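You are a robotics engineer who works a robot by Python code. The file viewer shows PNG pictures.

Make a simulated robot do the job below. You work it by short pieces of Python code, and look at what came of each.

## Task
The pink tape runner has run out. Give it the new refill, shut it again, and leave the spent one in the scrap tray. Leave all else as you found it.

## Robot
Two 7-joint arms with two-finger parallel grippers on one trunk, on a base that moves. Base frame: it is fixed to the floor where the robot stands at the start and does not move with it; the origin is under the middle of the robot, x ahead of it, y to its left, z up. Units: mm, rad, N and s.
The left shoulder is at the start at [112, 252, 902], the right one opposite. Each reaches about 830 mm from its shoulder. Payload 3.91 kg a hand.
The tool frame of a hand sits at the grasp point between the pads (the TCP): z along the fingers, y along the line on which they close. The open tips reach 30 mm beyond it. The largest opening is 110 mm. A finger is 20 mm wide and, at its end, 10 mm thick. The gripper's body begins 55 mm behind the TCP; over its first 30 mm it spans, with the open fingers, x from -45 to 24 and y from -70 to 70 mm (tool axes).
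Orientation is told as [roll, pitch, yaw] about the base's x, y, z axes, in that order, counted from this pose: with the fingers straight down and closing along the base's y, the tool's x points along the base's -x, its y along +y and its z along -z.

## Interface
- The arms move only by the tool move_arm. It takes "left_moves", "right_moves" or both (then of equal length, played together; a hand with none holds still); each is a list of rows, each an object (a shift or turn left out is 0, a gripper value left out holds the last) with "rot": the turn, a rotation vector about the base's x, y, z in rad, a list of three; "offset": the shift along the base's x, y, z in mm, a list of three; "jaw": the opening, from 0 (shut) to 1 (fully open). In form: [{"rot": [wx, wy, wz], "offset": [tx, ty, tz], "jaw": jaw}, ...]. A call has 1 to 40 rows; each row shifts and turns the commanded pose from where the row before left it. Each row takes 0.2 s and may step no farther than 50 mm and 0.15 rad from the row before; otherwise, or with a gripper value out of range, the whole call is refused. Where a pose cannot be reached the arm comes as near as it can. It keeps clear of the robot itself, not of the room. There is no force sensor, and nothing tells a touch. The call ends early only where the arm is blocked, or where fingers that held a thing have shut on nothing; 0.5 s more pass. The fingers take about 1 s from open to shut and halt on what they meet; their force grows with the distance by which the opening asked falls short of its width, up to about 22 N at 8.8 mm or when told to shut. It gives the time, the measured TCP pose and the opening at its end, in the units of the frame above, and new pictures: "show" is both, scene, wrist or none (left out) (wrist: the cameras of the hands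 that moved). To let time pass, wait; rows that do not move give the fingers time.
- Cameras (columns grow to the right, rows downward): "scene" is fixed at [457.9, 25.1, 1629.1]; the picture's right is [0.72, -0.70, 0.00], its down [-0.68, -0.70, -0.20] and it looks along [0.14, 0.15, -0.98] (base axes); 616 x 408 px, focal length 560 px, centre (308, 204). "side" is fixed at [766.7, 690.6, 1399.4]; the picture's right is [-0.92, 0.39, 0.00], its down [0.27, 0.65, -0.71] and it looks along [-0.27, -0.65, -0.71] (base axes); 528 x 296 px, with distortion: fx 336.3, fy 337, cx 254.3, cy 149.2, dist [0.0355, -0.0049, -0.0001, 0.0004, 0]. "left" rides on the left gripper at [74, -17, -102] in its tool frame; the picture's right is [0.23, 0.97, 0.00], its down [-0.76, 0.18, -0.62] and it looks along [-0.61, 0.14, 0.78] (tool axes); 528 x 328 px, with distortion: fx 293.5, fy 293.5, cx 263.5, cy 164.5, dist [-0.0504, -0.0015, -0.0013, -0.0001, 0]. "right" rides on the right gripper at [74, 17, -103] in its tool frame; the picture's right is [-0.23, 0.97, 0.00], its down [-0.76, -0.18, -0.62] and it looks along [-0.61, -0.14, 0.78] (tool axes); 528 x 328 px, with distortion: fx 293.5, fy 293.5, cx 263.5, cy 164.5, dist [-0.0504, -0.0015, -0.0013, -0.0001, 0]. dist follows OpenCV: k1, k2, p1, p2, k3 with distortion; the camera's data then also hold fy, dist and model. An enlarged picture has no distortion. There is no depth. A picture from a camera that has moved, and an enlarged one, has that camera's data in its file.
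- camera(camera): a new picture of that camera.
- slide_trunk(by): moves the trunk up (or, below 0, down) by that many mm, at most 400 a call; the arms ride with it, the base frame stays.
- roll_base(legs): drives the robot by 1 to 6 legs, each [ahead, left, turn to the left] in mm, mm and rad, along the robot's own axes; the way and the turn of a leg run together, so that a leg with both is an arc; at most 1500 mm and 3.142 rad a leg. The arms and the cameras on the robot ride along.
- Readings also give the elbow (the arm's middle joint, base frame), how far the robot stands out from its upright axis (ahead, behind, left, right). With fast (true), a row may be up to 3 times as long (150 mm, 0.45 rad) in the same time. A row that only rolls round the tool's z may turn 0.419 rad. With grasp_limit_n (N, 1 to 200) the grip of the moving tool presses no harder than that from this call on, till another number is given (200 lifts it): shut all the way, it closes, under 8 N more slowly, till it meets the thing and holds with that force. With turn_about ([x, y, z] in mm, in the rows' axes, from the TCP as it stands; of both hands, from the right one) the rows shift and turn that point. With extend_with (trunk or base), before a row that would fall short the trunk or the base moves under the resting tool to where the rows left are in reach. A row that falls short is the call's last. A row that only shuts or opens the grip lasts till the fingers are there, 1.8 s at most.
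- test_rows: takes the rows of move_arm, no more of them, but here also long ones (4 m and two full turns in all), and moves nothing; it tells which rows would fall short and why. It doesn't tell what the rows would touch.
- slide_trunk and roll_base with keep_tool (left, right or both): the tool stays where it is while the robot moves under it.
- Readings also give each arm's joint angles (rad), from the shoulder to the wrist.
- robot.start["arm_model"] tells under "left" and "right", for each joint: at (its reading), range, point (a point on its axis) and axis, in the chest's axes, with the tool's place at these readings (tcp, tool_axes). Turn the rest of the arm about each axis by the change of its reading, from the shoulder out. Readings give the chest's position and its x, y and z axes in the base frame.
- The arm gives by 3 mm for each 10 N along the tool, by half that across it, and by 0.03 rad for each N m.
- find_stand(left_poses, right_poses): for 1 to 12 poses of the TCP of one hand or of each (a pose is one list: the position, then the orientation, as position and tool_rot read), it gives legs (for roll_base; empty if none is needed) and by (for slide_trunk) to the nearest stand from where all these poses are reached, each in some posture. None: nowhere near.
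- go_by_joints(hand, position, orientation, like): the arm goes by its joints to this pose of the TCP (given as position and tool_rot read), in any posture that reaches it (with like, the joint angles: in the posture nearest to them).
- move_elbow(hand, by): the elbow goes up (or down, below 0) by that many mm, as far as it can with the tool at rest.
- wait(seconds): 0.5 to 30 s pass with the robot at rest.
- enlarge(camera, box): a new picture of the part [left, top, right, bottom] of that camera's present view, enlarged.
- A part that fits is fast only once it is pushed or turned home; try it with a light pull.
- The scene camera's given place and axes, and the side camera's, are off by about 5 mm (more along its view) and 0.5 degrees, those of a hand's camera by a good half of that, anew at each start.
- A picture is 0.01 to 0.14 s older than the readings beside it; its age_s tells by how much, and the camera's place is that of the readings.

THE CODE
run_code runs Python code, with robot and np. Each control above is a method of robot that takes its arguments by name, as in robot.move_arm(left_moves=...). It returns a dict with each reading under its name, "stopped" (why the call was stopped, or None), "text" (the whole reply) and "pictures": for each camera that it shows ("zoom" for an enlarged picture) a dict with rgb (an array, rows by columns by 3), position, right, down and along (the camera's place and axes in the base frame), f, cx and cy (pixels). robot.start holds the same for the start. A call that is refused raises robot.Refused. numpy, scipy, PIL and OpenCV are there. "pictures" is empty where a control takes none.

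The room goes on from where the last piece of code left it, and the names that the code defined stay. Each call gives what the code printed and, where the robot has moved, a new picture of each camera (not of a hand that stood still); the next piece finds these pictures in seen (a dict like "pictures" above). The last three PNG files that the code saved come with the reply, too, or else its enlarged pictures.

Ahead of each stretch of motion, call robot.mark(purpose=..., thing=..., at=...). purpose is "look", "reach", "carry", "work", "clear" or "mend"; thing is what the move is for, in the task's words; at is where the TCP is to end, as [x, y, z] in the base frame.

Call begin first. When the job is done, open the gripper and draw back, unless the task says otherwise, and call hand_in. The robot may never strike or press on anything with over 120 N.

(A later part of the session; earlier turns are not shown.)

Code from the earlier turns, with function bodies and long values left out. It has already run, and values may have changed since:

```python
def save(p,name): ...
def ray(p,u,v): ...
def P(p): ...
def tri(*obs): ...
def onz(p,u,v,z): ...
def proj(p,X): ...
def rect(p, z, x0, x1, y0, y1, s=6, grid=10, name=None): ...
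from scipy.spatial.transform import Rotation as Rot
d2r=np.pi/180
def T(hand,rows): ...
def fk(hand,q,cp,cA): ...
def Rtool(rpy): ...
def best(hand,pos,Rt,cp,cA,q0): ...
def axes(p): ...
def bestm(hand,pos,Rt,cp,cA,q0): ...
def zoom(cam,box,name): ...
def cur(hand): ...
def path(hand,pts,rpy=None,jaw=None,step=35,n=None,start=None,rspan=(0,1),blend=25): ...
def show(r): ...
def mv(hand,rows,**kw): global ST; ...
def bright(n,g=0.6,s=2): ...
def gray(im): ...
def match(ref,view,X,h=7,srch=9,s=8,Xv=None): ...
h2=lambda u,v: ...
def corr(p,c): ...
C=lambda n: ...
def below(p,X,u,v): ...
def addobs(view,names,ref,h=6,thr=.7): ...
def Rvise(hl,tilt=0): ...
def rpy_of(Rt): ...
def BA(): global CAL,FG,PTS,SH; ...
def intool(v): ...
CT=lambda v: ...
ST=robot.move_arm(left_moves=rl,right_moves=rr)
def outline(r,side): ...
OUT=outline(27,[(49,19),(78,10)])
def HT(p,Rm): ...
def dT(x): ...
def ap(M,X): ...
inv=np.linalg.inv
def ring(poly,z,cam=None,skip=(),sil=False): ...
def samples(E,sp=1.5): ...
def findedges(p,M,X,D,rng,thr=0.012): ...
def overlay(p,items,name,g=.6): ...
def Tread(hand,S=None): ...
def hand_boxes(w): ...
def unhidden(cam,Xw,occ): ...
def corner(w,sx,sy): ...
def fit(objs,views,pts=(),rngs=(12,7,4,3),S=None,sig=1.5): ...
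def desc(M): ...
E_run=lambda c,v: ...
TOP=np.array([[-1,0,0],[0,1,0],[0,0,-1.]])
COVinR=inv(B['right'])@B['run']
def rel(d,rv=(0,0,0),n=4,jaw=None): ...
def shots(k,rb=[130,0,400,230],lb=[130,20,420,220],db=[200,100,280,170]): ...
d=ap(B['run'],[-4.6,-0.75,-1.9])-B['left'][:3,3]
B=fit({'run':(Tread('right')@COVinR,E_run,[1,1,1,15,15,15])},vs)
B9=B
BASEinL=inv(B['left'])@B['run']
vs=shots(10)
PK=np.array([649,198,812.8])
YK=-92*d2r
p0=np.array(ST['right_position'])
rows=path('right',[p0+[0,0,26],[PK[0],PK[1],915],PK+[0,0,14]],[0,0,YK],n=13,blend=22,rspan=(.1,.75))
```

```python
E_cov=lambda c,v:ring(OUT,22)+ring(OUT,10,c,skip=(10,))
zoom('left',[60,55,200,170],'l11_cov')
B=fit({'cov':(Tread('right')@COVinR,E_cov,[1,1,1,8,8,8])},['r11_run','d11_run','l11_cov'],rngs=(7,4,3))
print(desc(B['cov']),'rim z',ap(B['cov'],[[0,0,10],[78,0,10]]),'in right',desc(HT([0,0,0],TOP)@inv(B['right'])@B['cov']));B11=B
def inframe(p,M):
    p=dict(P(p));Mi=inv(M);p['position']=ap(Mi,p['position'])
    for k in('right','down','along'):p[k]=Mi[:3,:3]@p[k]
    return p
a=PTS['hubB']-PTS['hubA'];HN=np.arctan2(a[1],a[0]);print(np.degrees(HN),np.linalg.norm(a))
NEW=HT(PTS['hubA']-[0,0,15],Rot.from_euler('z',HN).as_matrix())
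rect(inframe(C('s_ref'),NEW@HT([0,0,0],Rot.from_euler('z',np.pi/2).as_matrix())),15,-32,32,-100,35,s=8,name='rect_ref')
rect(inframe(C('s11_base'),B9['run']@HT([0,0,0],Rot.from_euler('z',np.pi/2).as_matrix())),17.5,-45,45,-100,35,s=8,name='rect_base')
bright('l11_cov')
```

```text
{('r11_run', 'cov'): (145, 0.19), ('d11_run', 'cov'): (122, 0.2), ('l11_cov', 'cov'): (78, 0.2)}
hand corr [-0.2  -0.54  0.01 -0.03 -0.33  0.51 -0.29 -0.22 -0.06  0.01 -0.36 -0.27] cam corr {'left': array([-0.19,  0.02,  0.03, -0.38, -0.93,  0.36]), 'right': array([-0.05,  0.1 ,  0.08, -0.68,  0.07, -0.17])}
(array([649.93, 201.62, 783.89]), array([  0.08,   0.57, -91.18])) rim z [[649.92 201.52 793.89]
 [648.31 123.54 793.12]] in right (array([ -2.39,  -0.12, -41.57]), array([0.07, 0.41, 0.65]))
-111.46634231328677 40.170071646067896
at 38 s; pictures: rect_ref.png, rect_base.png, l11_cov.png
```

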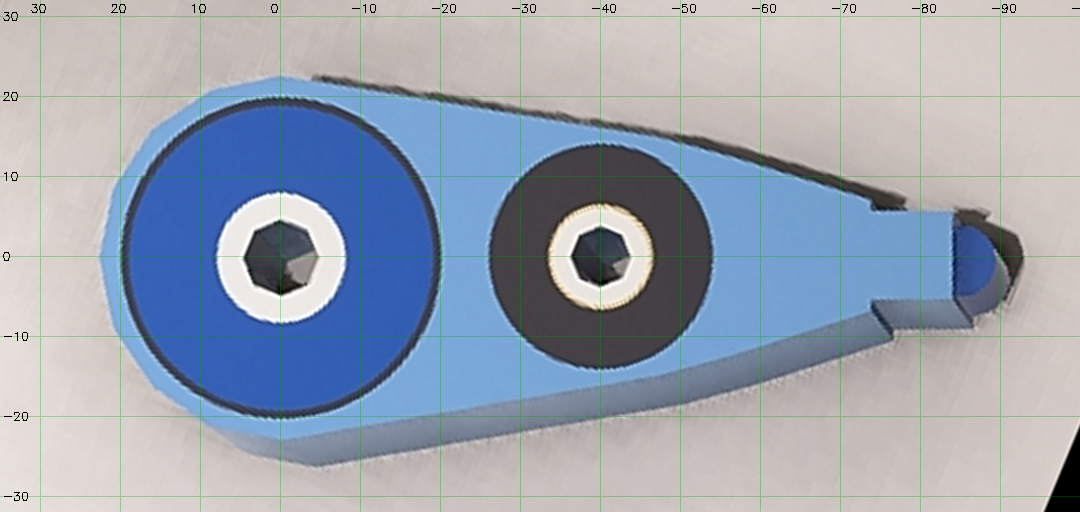

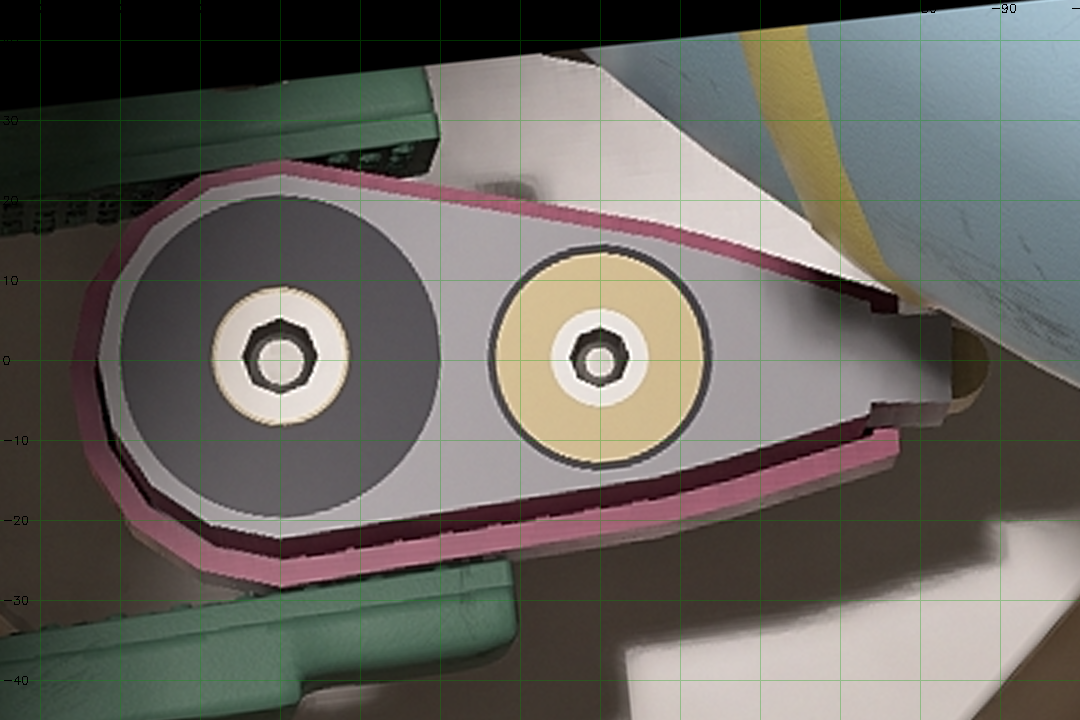

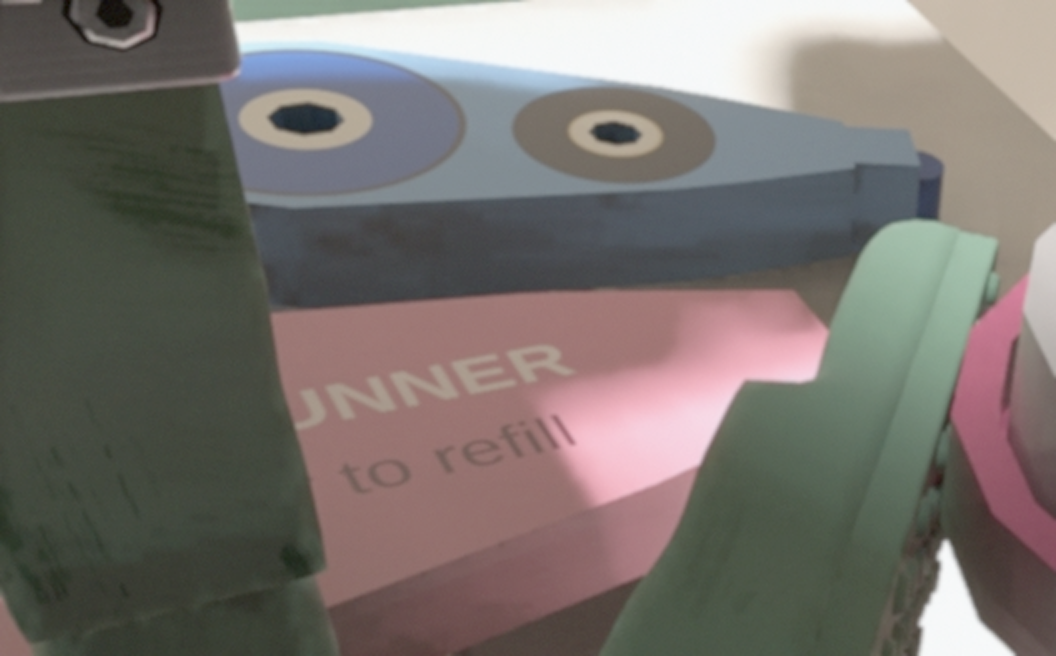

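```python
mv('right',rel([0,0,-12.8],n=4))
PARK=Tread('right')@COVinR
robot.mark(purpose='clear',thing='cover of the pink tape runner',at=[650,199,870])
mv('right',[{'jaw':0.62}])
robot.mark(purpose='reach',thing='spent refill',at=[560.8,131.1,890.9])
p0=np.array(ST['right_position'])
rows=path('right',[[p0[0],p0[1],918],[560.8,131.1,918],[560.8,131.1,905]],[0,0,-50.2*d2r],n=13,blend=22,rspan=(.3,.92))
mv('right',rows)
REF=outline(22.5,[(49,14.8),(74,7),(74,5.5),(84,5.5)])
def circ(cx,r,z,n=48): t=np.linspace(0,2*np.pi,n,endpoint=False);return ring(np.stack([cx+r*np.cos(t),r*np.sin(t)],1),z)
E_spent=lambda c,v:ring(REF,15)+circ(0,20,15)+circ(40,14,15)
E_base=lambda c,v:ring(OUT,10,c,skip=(10,))+ring(OUT,0,c)
vs=shots(12);zoom('side',[180,135,260,200],'d12_cov')
base0=Tread('left')@BASEinL
B=fit({'base':(base0,E_base,[1,1,1,8,8,8]),'ref':(base0@dT([0,0,2.5,0,0,0]),E_spent,[1,1,1,15,15,15])},vs,rngs=(8,5,3))
print('base',desc(B['base']),'ref in base',desc(inv(B['base'])@B['ref']),'right in ref',desc(inv(B['ref'])@B['right']@HT([0,0,0],TOP)),'base slip',desc(inv(BASEinL)@inv(B['left'])@B['base']))
```

```text
stopped None; time_s 38.6; left_position [554.5, 136.2, 846.4]; left_tool_rot [-0.002, 1.487, 2.426]; left_width 53.0; right_position [650.3, 197.9, 812.1]; right_tool_rot [0.0, 0.001, -1.603]; right_width 52.9; chest position [256.2, 313.4, 1180.5]; 
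stopped None; time_s 39.2; left_position [554.5, 136.2, 846.3]; left_tool_rot [-0.002, 1.487, 2.428]; left_width 53.0; right_position [649.3, 197.5, 810.5]; right_tool_rot [0.002, 0.001, -1.603]; right_width 67.9; chest position [256.3, 313.4, 1180.4]; 
stopped None; time_s 42.1; left_position [554.7, 136.3, 846.3]; left_tool_rot [-0.002, 1.487, 2.426]; left_width 53.0; right_position [560.8, 131.5, 907.4]; right_tool_rot [0.004, -0.002, -0.876]; right_width 67.9; chest position [256.2, 313.4, 1180.9]; 
{('r12_run', 'base'): (67, 0.19), ('r12_run', 'ref'): (222, 0.22), ('l12_run', 'base'): (84, 0.34), ('l12_run', 'ref'): (257, 0.33), ('d12_run', 'base'): (109, 0.19), ('d12_run', 'ref'): (164, 0.27)}
hand corr [ 0.26 -0.17 -0.33 -0.34  0.39 -0.16 -0.52 -0.32  0.79  0.11  0.15 -0.43] cam corr {'left': array([-0.03, -0.01, -0.23,  0.33,  0.32,  0.14]), 'right': array([-0.06, -0.01,  0.5 ,  0.11, -0.05, -0.44])}
base (array([559.34, 132.74, 848.35]), array([  0.03,  -0.21, -50.09])) ref in base (array([-0.58,  0.23,  4.08]), array([-0.11,  0.33, -0.23])) right in ref (array([ 2.9 , -0.28, 54.19]), array([ 0.3 , -0.22,  0.16])) base slip (array([ 0.38, -0.09, -0.45]), array([ 0.09, -0.17,  0.12]))
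at 42 s; pictures: scene, right, side, l12_run.png, d12_run.png, d12_cov.png
```

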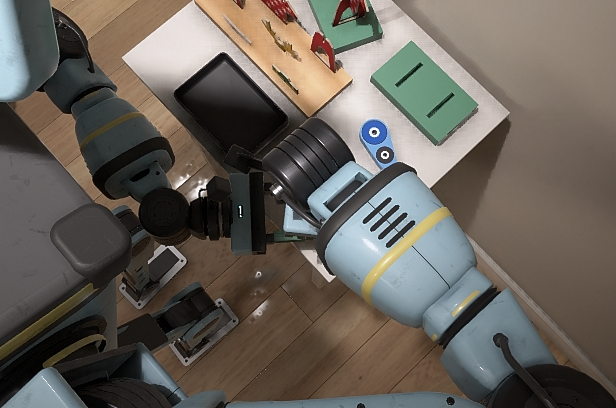

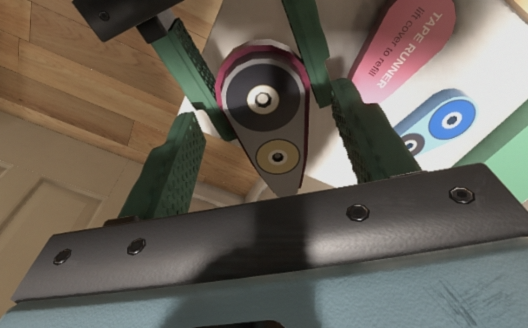

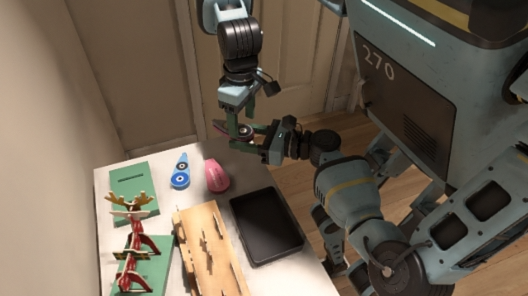

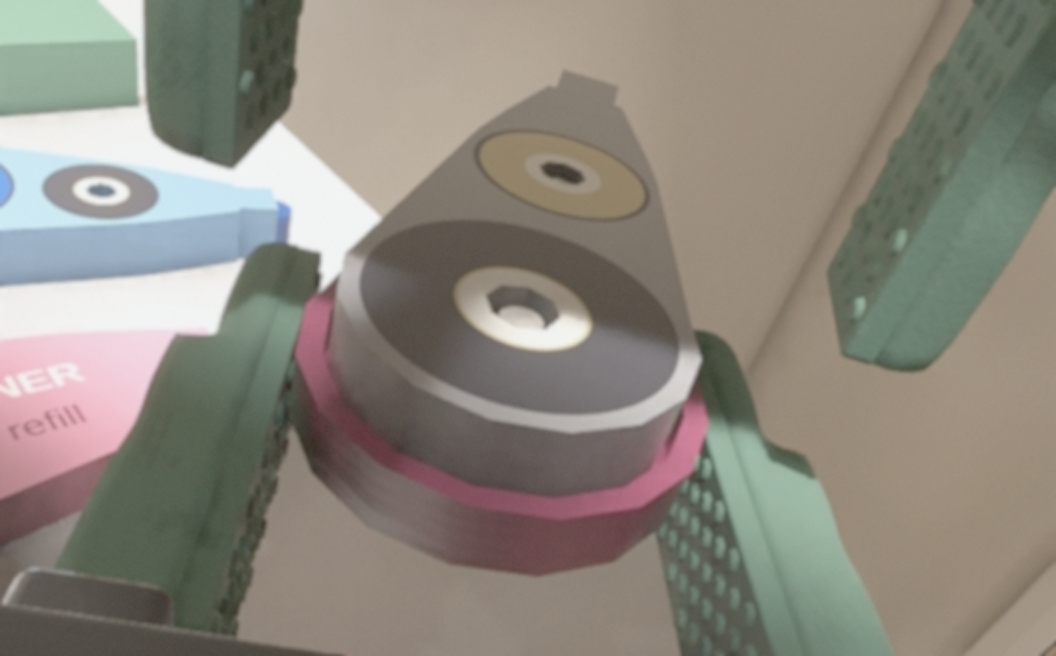

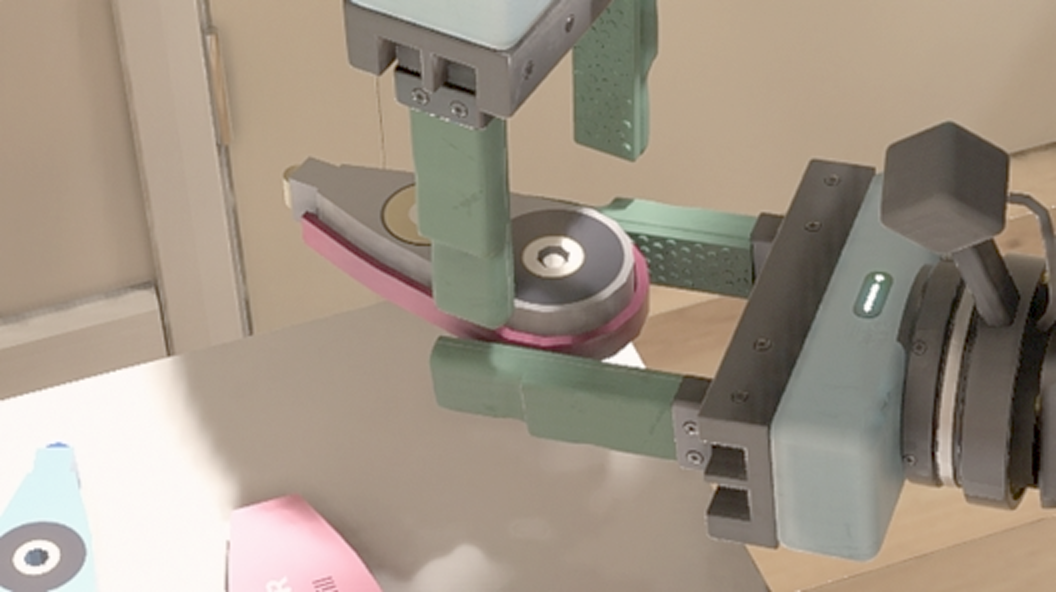

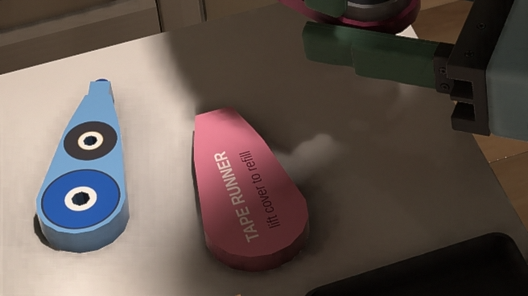

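```python
wr=ST['right_width']
pts=[('l12_run','right',corner(wr,1,1),*h2(232,168)),('l12_run','right',corner(wr,1,-1),*h2(841,355)),('l12_run','right',corner(wr,-1,-1),*h2(827,272))]
B=fit({'base':(base0,E_base,[1,1,1,8,8,8]),'ref':(base0@dT([0,0,3.5,0,0,0]),E_spent,[1,1,1,15,15,15])},vs,pts,rngs=(8,5,3));B12=B
print('ref in base',desc(inv(B['base'])@B['ref']),'right in base',desc(inv(B['base'])@B['right']@HT([0,0,0],TOP)))
SPENTinL=inv(B['left'])@B['ref']
d=ap(B['base'],[2.3,0.15,42.3])-B['right'][:3,3];print(d)
assert -17.5<d[2]<-14.5
mv('right',rel(d,n=4))
vs=shots(13)
B=fit({'base':(base0,E_base,[1,1,1,8,8,8]),'ref':(base0@dT([0,0,3.5,0,0,0]),E_spent,[1,1,1,15,15,15])},vs,rngs=(8,5,3))
e=desc(inv(B['base'])@B['right']@HT([0,0,0],TOP));print('right in base',e)
if 41<e[0][2]<44 and abs(e[0][1])<1.2:
    mv('right',[{'jaw':0}],grasp_limit_n=15);vs=shots(14)
```

```text
{('r12_run', 'base'): (68, 0.19), ('r12_run', 'ref'): (224, 0.31), ('l12_run', 'base'): (84, 0.36), ('l12_run', 'ref'): (257, 0.32), ('d12_run', 'base'): (111, 0.2), ('d12_run', 'ref'): (163, 0.27), 0: array([0.3, 0.5]), 1: array([0.1, 0.8]), 2: array([-0.8, -1.2])}
hand corr [ 0.09 -0.18 -0.24  0.08  0.94 -0.84 -0.44 -0.49 -0.03 -0.38  0.85  0.14] cam corr {'left': array([-0.05,  0.02, -0.13,  0.88,  0.47, -0.57]), 'right': array([ 0.06, -0.24,  0.86,  1.04,  0.53, -0.43])}
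ref in base (array([-0.48,  0.2 ,  3.97]), array([-0.14,  0.25, -0.22])) right in base (array([ 2.57, -0.21, 59.1 ]), array([ 0.22,  0.12, -0.15]))
[  0.14   0.41 -16.8 ]
stopped None; time_s 43.4; left_position [554.5, 136.1, 846.4]; left_tool_rot [0.0, 1.487, 2.428]; left_width 53.0; right_position [560.6, 132.4, 890.6]; right_tool_rot [0.002, -0.001, -0.875]; right_width 67.9; chest position [256.1, 313.4, 1180.9]; 
{('r13_run', 'base'): (69, 0.17), ('r13_run', 'ref'): (187, 0.25), ('l13_run', 'base'): (84, 0.35), ('l13_run', 'ref'): (256, 0.32), ('d13_run', 'base'): (107, 0.19), ('d13_run', 'ref'): (137, 0.38)}
hand corr [ 0.31 -0.29 -0.49 -0.41  0.36 -0.21 -1.02 -0.22  0.5  -0.03  0.04 -0.42] cam corr {'left': array([-0.07,  0.01, -0.31,  0.25,  0.28,  0.13]), 'right': array([ 0.01,  0.16,  0.53, -0.55,  0.3 , -0.31])}
right in base (array([ 2.41,  0.72, 41.63]), array([ 0.09,  0.14, -0.04]))
stopped None; time_s 45.2; left_position [554.5, 136.2, 846.4]; left_tool_rot [-0.001, 1.485, 2.432]; left_width 53.0; right_position [560.6, 132.4, 890.5]; right_tool_rot [0.002, 0.0, -0.875]; right_width 44.7; chest position [256.1, 313.4, 1180.9];
at 45 s; pictures: scene, right, side, r14_run.png, l14_run.png, d14_run.png
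```

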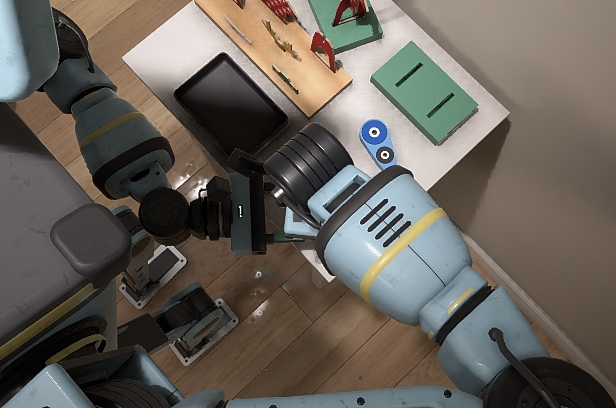

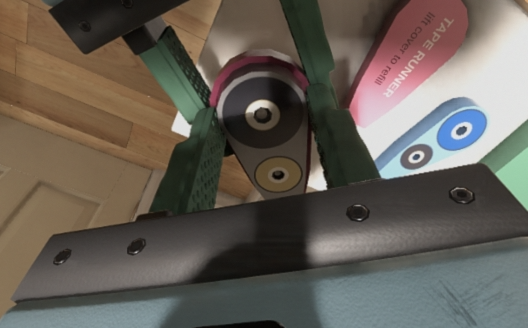

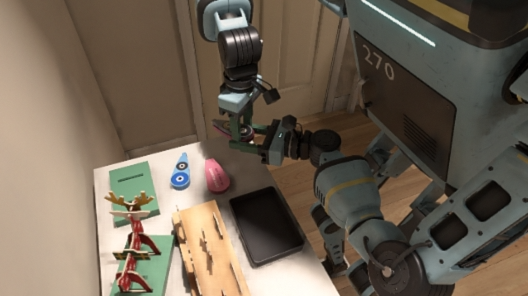

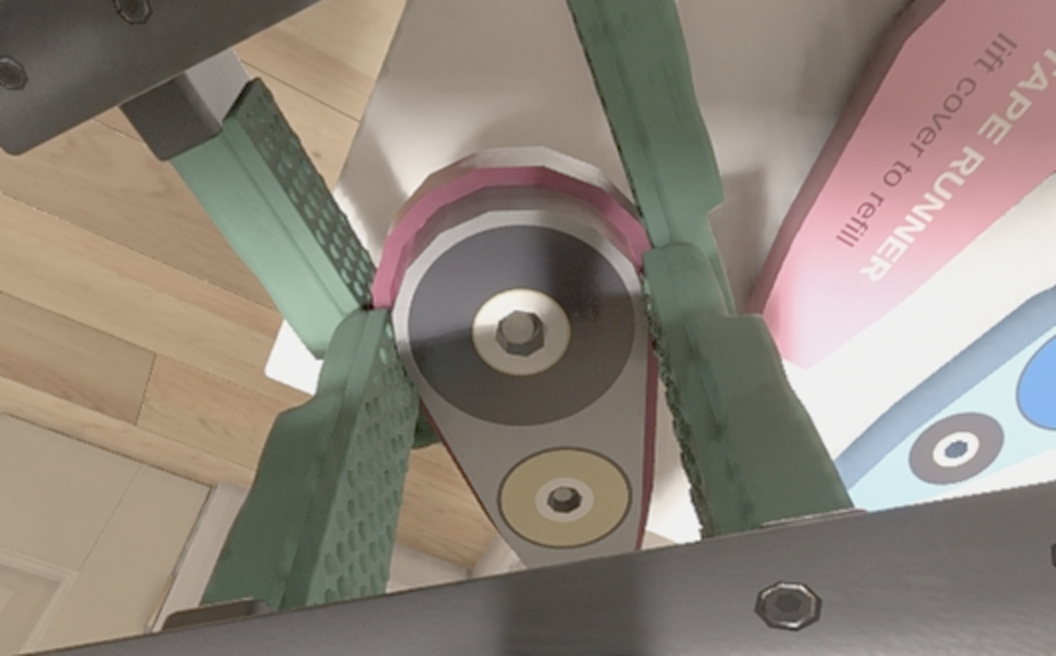

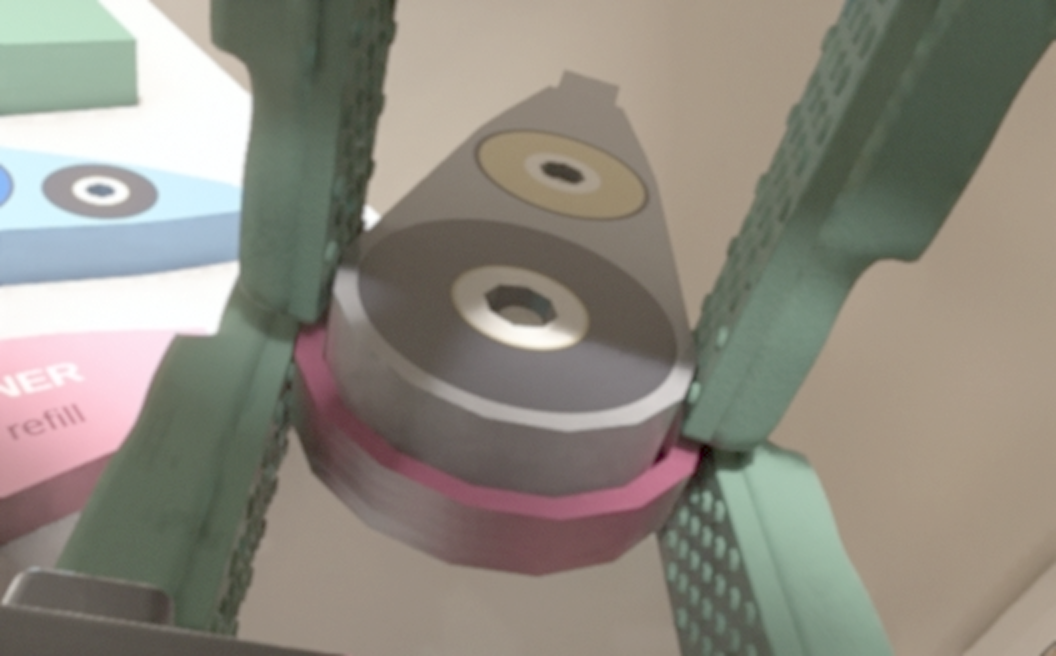

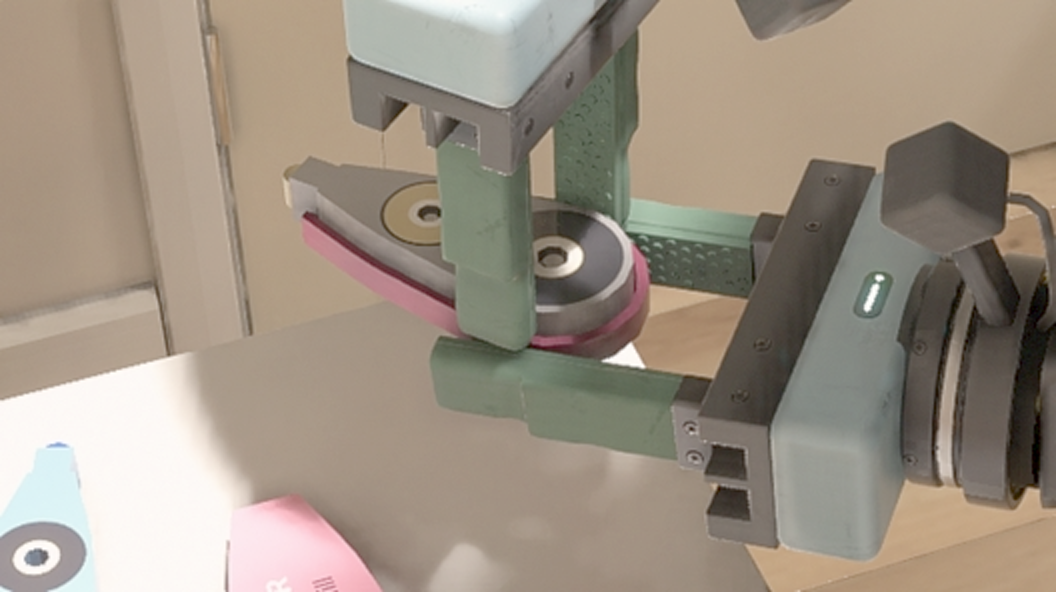

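```python
B14=fit({'base':(base0,E_base,[1,1,1,8,8,8]),'ref':(base0@dT([0,0,3.5,0,0,0]),E_spent,[1,1,1,15,15,15])},vs,rngs=(8,5,3));ST14=dict(ST)
REFinR=inv(B14['right'])@B14['ref'];print(desc(HT([0,0,0],TOP)@REFinR))
robot.mark(purpose='carry',thing='spent refill',at=[596,374,822])
mv('right',rel([0,0,27],n=6))
vs=shots(15,lb=[130,0,420,220])
```

```text
{('r14_run', 'base'): (69, 0.18), ('r14_run', 'ref'): (182, 0.27), ('l14_run', 'base'): (84, 0.24), ('l14_run', 'ref'): (252, 0.39), ('d14_run', 'base'): (119, 0.18), ('d14_run', 'ref'): (131, 0.35)}
hand corr [ 0.26 -0.26 -0.52 -1.02  0.76 -0.15 -0.98 -0.31  0.4   0.07  0.04 -0.7 ] cam corr {'left': array([-0.06,  0.03, -0.31,  0.44,  0.8 ,  0.61]), 'right': array([-0.03,  0.18,  0.49, -0.6 ,  0.29, -0.6 ])}
(array([ -2.71,  -0.13, -37.58]), array([-0.16,  0.13, -0.41]))
stopped None; time_s 46.7; left_position [554.5, 136.2, 846.4]; left_tool_rot [0.0, 1.486, 2.428]; left_width 53.0; right_position [561.0, 131.8, 917.6]; right_tool_rot [0.002, -0.001, -0.875]; right_width 44.7; chest position [256.1, 313.4, 1180.9];
at 47 s; pictures: scene, right, side, r15_run.png, l15_run.png, d15_run.png
```

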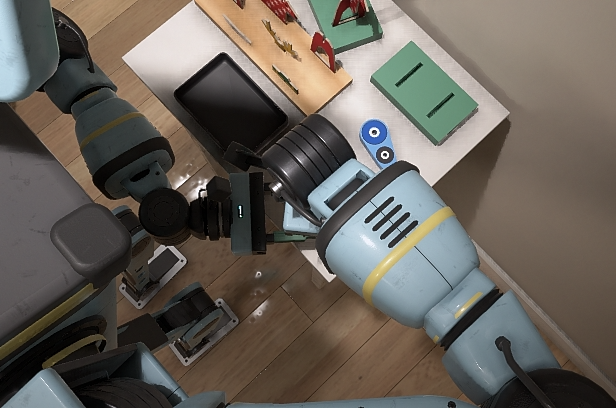

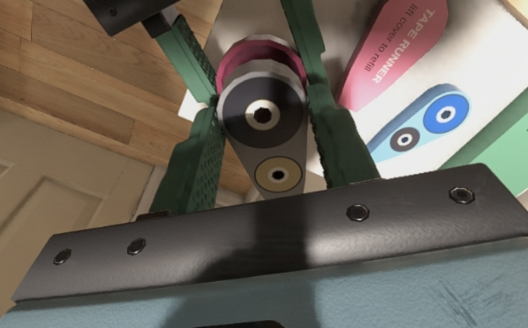

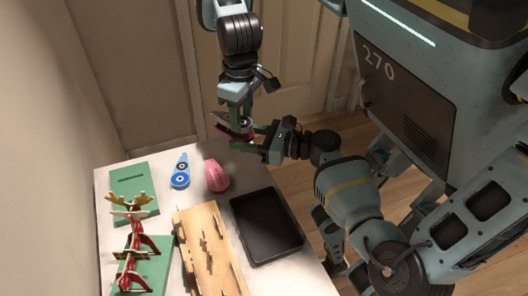

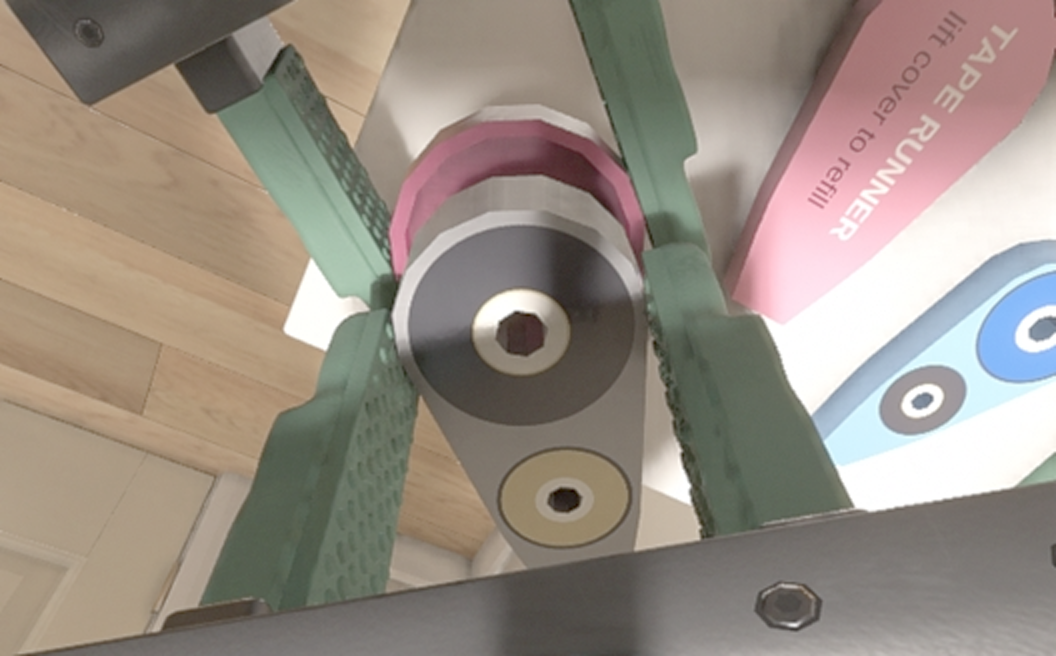

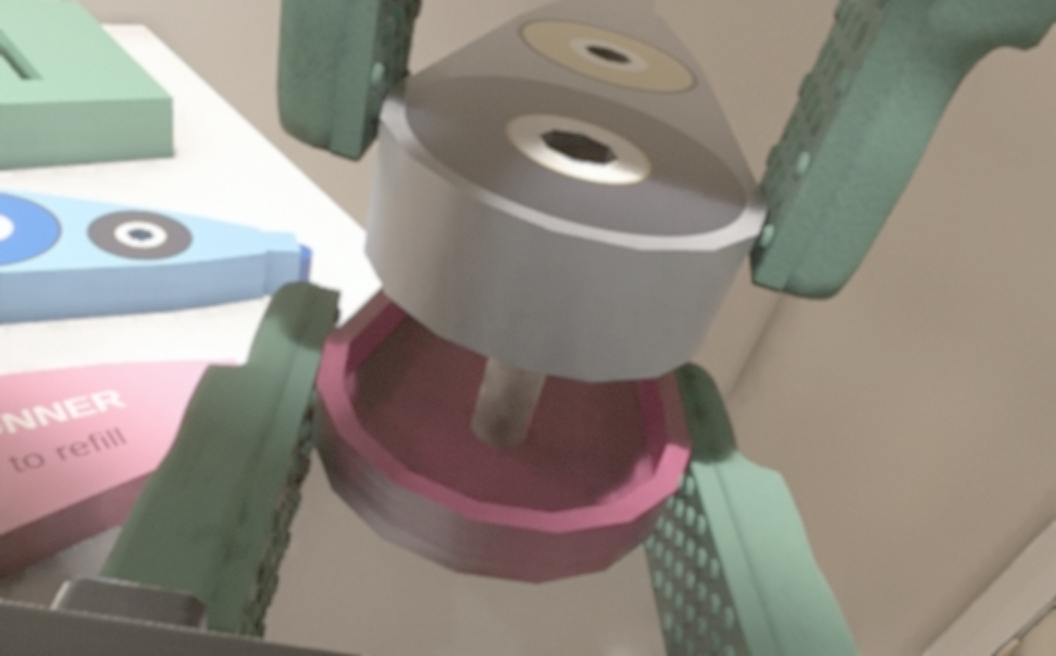

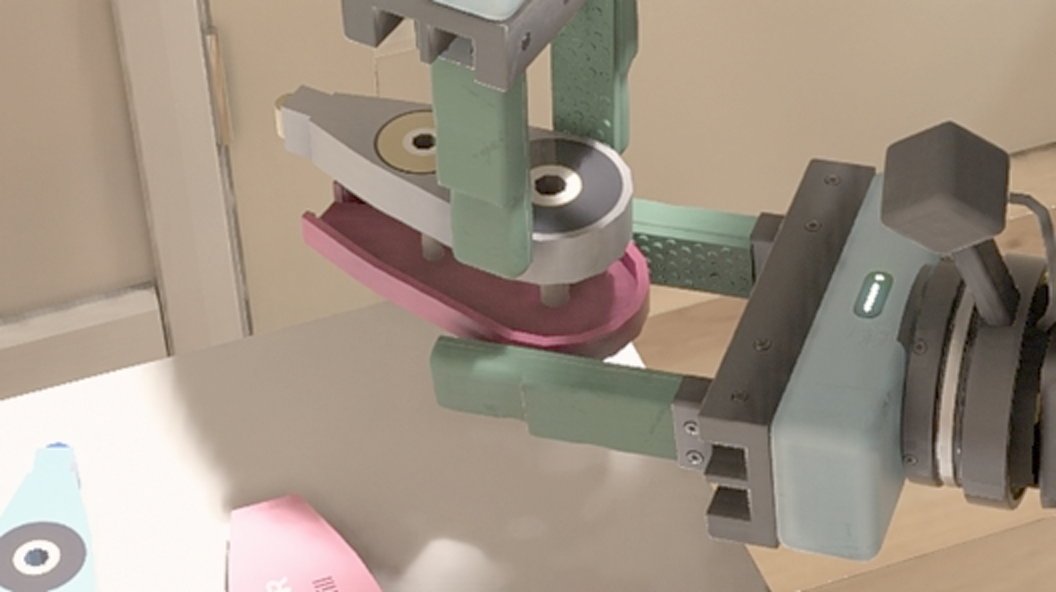

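```python
rows=path('right',[[618,190,926],[598,373,905],[596,373,832]],[0,0,-91*d2r],n=15,blend=60,rspan=(0,.55))
t=robot.test_rows(right_moves=rows+[{'offset':[0,0,-12]}])['text'];print(t)
if t.startswith('every'):
    mv('right',rows)
    zoom('left',[130,20,420,220],'l16_base');bright('l16_base',.55)
    zoom('right',[60,0,470,230],'r16_tray');bright('r16_tray',.5)
    zoom('side',[215,175,320,275],'d16_tray');bright('d16_tray',.5)
```

```text
every row is in reach
stopped None; time_s 50.2; left_position [554.5, 136.2, 846.5]; left_tool_rot [-0.002, 1.486, 2.428]; left_width 53.0; right_position [594.7, 373.7, 830.9]; right_tool_rot [0.0, 0.002, -1.593]; right_width 44.7; chest position [257.0, 313.0, 1181.2];
at 50 s; pictures: scene, right, side, l16_base.png, r16_tray.png, d16_tray.png
```

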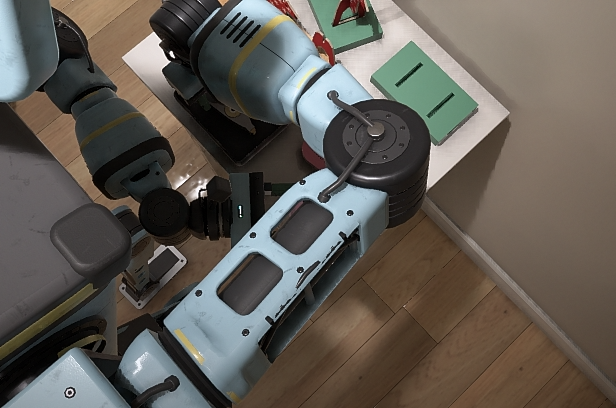

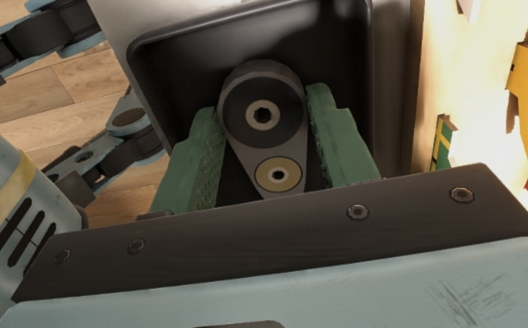

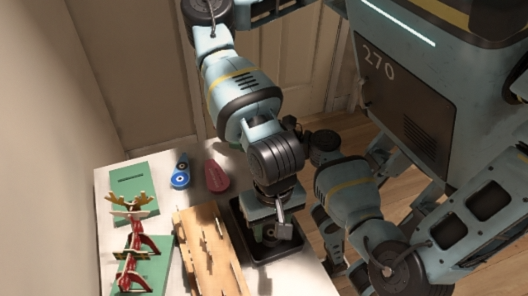

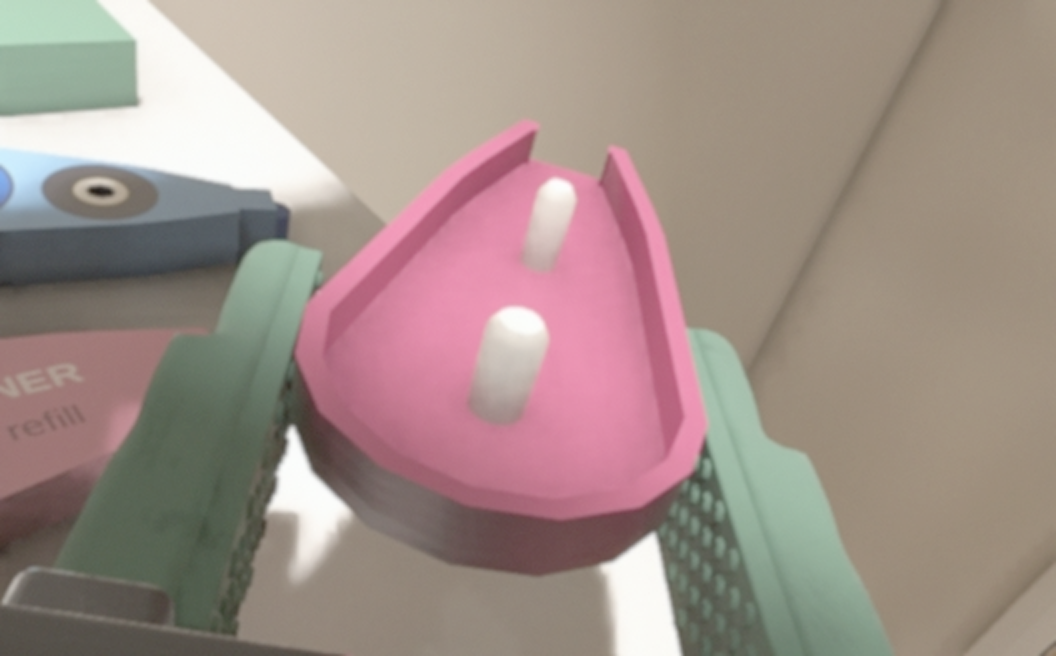

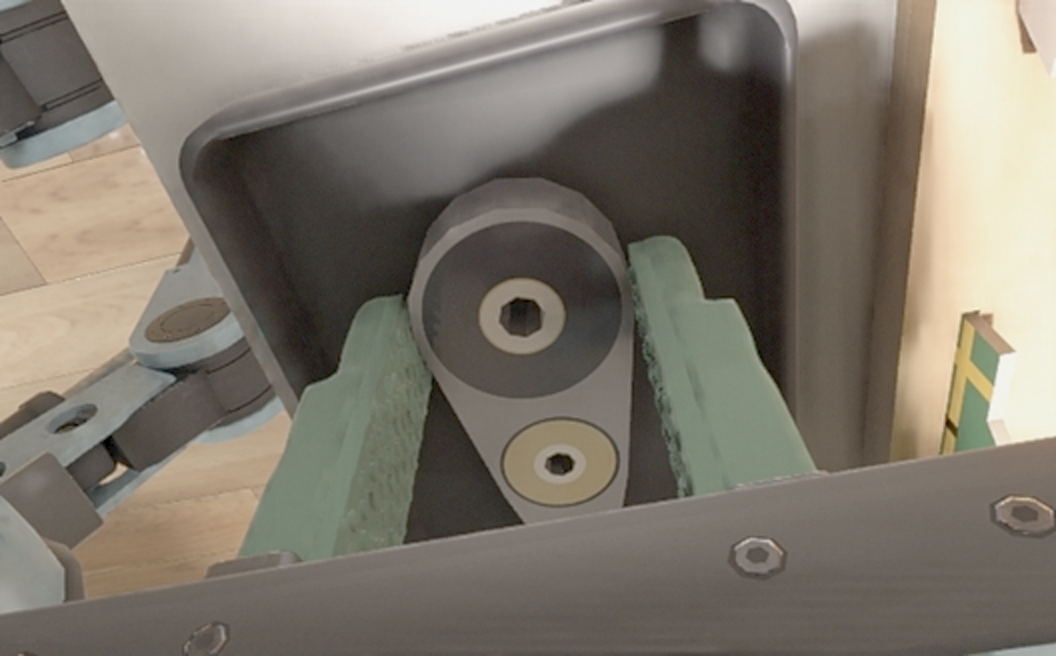

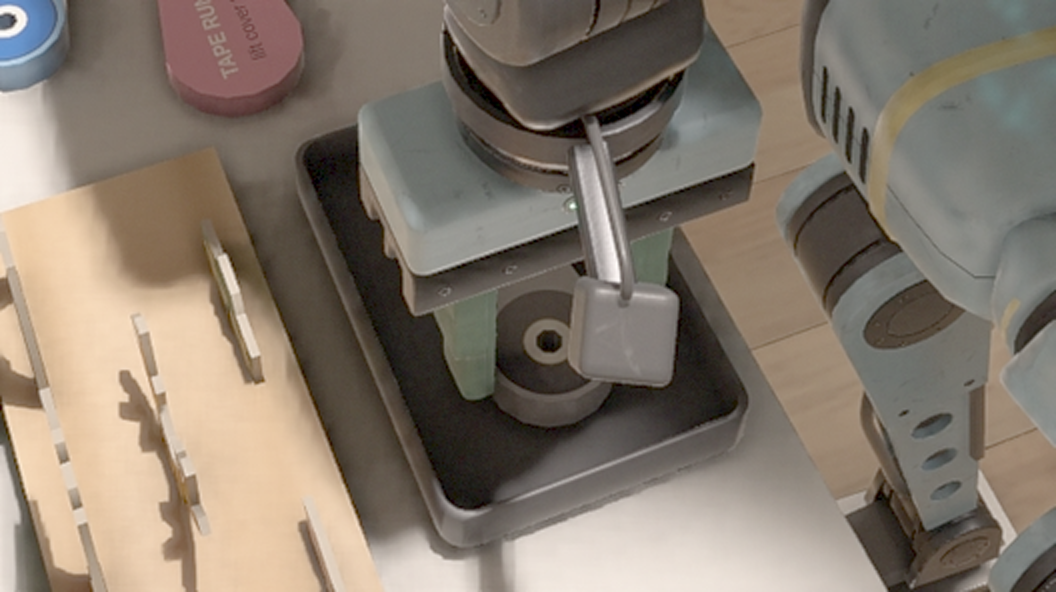

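```python
mv('right',rel([0,0,-9.8],n=3))
robot.mark(purpose='clear',thing='spent refill',at=[595,374,875])
mv('right',[{'jaw':0.57}])
GN=ap(NEW,[2.7,0,38.5]);print(GN)
robot.mark(purpose='reach',thing='new refill',at=[float(v) for v in GN])
p0=np.array(ST['right_position'])
rows=path('right',[[p0[0],p0[1],890],[655,235,895],[GN[0],GN[1],872],GN+[0,0,19]],[0,0,HN],n=15,blend=35,rspan=(.3,.9))
t=robot.test_rows(right_moves=rows+[{'offset':[0,0,-20]}])['text'];print(t)
if t.startswith('every'):
    mv('right',rows)
    zoom('right',[130,0,400,230],'r17_ref');zoom('left',[45,35,200,130],'l17_ref');zoom('side',[150,135,220,200],'d17_ref')
    vs=['r17_ref','l17_ref','d17_ref']
    for v in vs:bright(v)
    E_new=lambda c,v:ring(REF,15)+circ(0,20,15)+circ(40,14,15)+ring(REF,0,c)
    B=fit({'ref':(NEW,E_new,[1,1,1,3,3,15])},vs,rngs=(10,5,3))
    print(desc(B['ref']),'right in ref',desc(inv(B['ref'])@B['right']@HT([0,0,0],TOP)))
```

```text
stopped None; time_s 51.1; left_position [554.3, 136.1, 846.5]; left_tool_rot [-0.005, 1.485, 2.428]; left_width 53.0; right_position [594.2, 373.5, 822.9]; right_tool_rot [0.004, 0.001, -1.591]; right_width 44.7; chest position [256.7, 312.9, 1181.2]; 
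stopped None; time_s 51.9; left_position [554.5, 136.2, 846.5]; left_tool_rot [-0.004, 1.485, 2.43]; left_width 53.0; right_position [595.1, 373.2, 821.7]; right_tool_rot [-0.001, 0.0, -1.591]; right_width 62.6; chest position [257.0, 313.0, 1181.1]; 
[728.48 155.82 819.56]
every row is in reach
stopped None; time_s 55.3; left_position [554.4, 136.2, 846.1]; left_tool_rot [0.008, 1.485, 2.439]; left_width 53.0; right_position [728.0, 154.8, 839.0]; right_tool_rot [-0.004, 0.003, -1.941]; right_width 62.6; chest position [254.9, 313.3, 1184.0]; 
{('r17_ref', 'ref'): (155, 1.21), ('l17_ref', 'ref'): (168, 1.21), ('d17_ref', 'ref'): (206, 1.12)}
hand corr [-0.04 -0.12  0.58 -0.97 -0.78  1.26 -0.25 -1.07 -0.2   0.41  0.01  0.06] cam corr {'left': array([-0.04, -0.11,  0.23, -0.63, -0.31,  1.46]), 'right': array([-0.32,  0.17,  0.07, -0.63, -1.39, -0.27])}
(array([728.03, 158.27, 781.58]), array([   0.08,   -0.19, -111.42])) right in ref (array([ 3.68,  0.25, 57.61]), array([-0.34,  0.36,  0.21]))
at 55 s; pictures: scene, right, side, r17_ref.png, l17_ref.png, d17_ref.png
```

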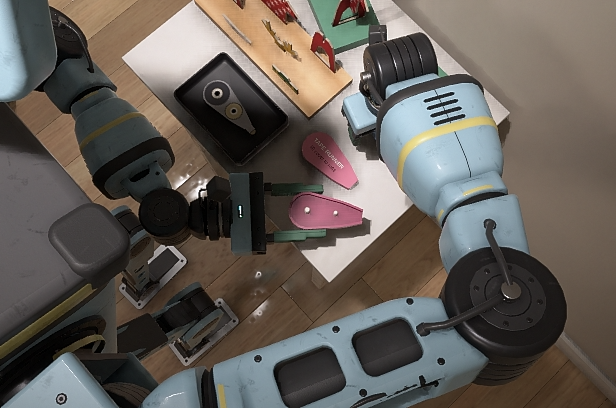

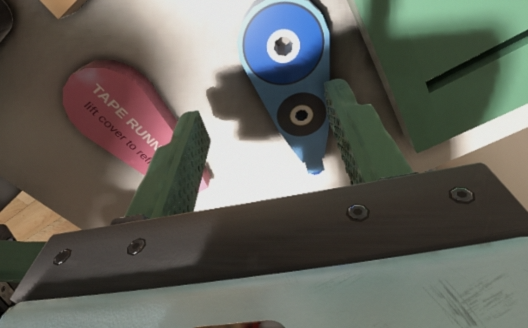

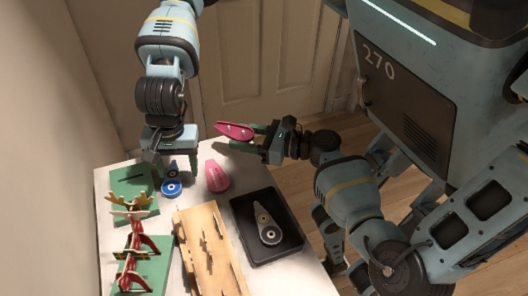

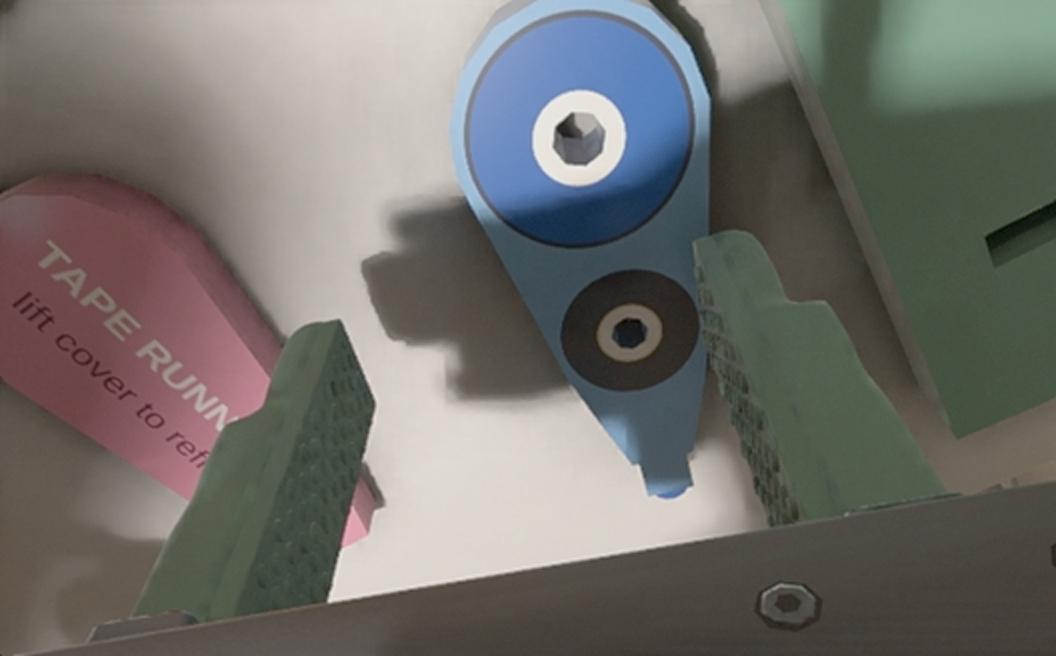

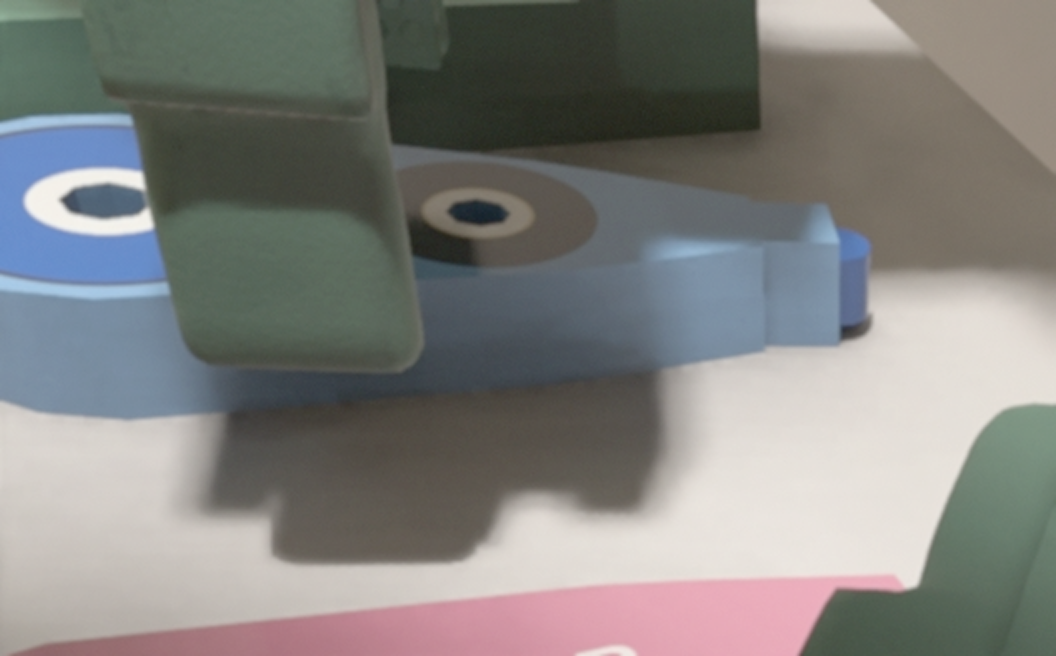

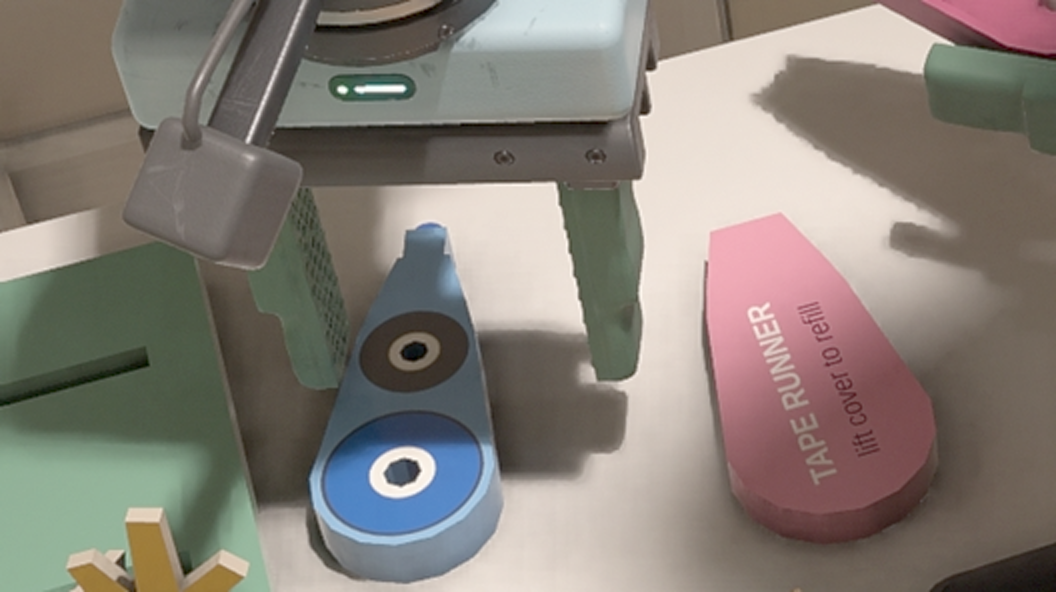

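```python
A,e1=tri((C('r17_ref'),*h2(579,138)),(C('l17_ref'),*h2(105,201)),(C('d17_ref'),*h2(403,472)))
Bh,e2=tri((C('r17_ref'),*h2(630,332)),(C('l17_ref'),*h2(478,212)),(C('d17_ref'),*h2(414,351)));print(A,e1,Bh,e2)
a=Bh-A;NEW=HT(A-[0,0,15],Rot.from_euler('z',np.arctan2(a[1],a[0])).as_matrix())
B=fit({'ref':(NEW,E_new,[1,1,1,3,3,15])},vs,rngs=(10,5,3));NEW=B['ref']
print(desc(B['ref']),'right in ref',desc(inv(B['ref'])@B['right']@HT([0,0,0],TOP)))
print('green block',onz(C('s_all'),310,84,803),onz(C('s_all'),410,178,803),onz(C('s_all'),369,29,803))
print('block now',onz(C('r17_ref'),*h2(957,437),803),onz(C('r17_ref'),*h2(775,0),803))
print('finger outer',ap(NEW,[[-7.5,43,0],[12.7,43,0],[-7.5,-43,0],[12.7,-43,0]]),'cam',ap(NEW,[-71,17,141]))
zoom('side',[90,100,230,240],'d17_deer');bright('d17_deer',.8)
zoom('scene',[290,0,480,130],'s17_deer');bright('s17_deer',.8)
zoom('scene',[160,35,400,260],'s17_all');bright('s17_all',.7)
```

```text
[753.2  175.4  796.63] [0.97 0.98 0.05] [741.53 137.12 796.45] [1.32 1.1  0.23]
{('r17_ref', 'ref'): (221, 0.21), ('l17_ref', 'ref'): (160, 0.28), ('d17_ref', 'ref'): (280, 0.3)}
hand corr [ 0.12 -0.37  0.4   0.12  0.15 -0.13  0.35 -0.28  0.07  0.08 -0.56 -0.05] cam corr {'left': array([-0.11, -0.13,  0.09,  0.59, -0.31, -0.16]), 'right': array([-0.11, -0.08, -0.06, -0.28, -0.29, -0.03])}
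(array([752.58, 175.22, 781.9 ]), array([   0.07,    0.07, -107.02])) right in ref (array([ 26.29, -17.71,  57.08]), array([-0.3 ,  0.07, -4.19]))
green block [788.25 224.14 803.  ] [788.45  75.55 803.  ] [881.25 224.62 803.  ]
block now [787.27  81.44 803.  ] [788.78 178.45 803.  ]
finger outer [[795.89 169.81 781.96]
 [789.98 150.49 781.94]
 [713.66 194.98 781.86]
 [707.74 175.67 781.84]] cam [789.41 238.03 923.01]
at 55 s; pictures: d17_deer.png, s17_deer.png, s17_all.png
```

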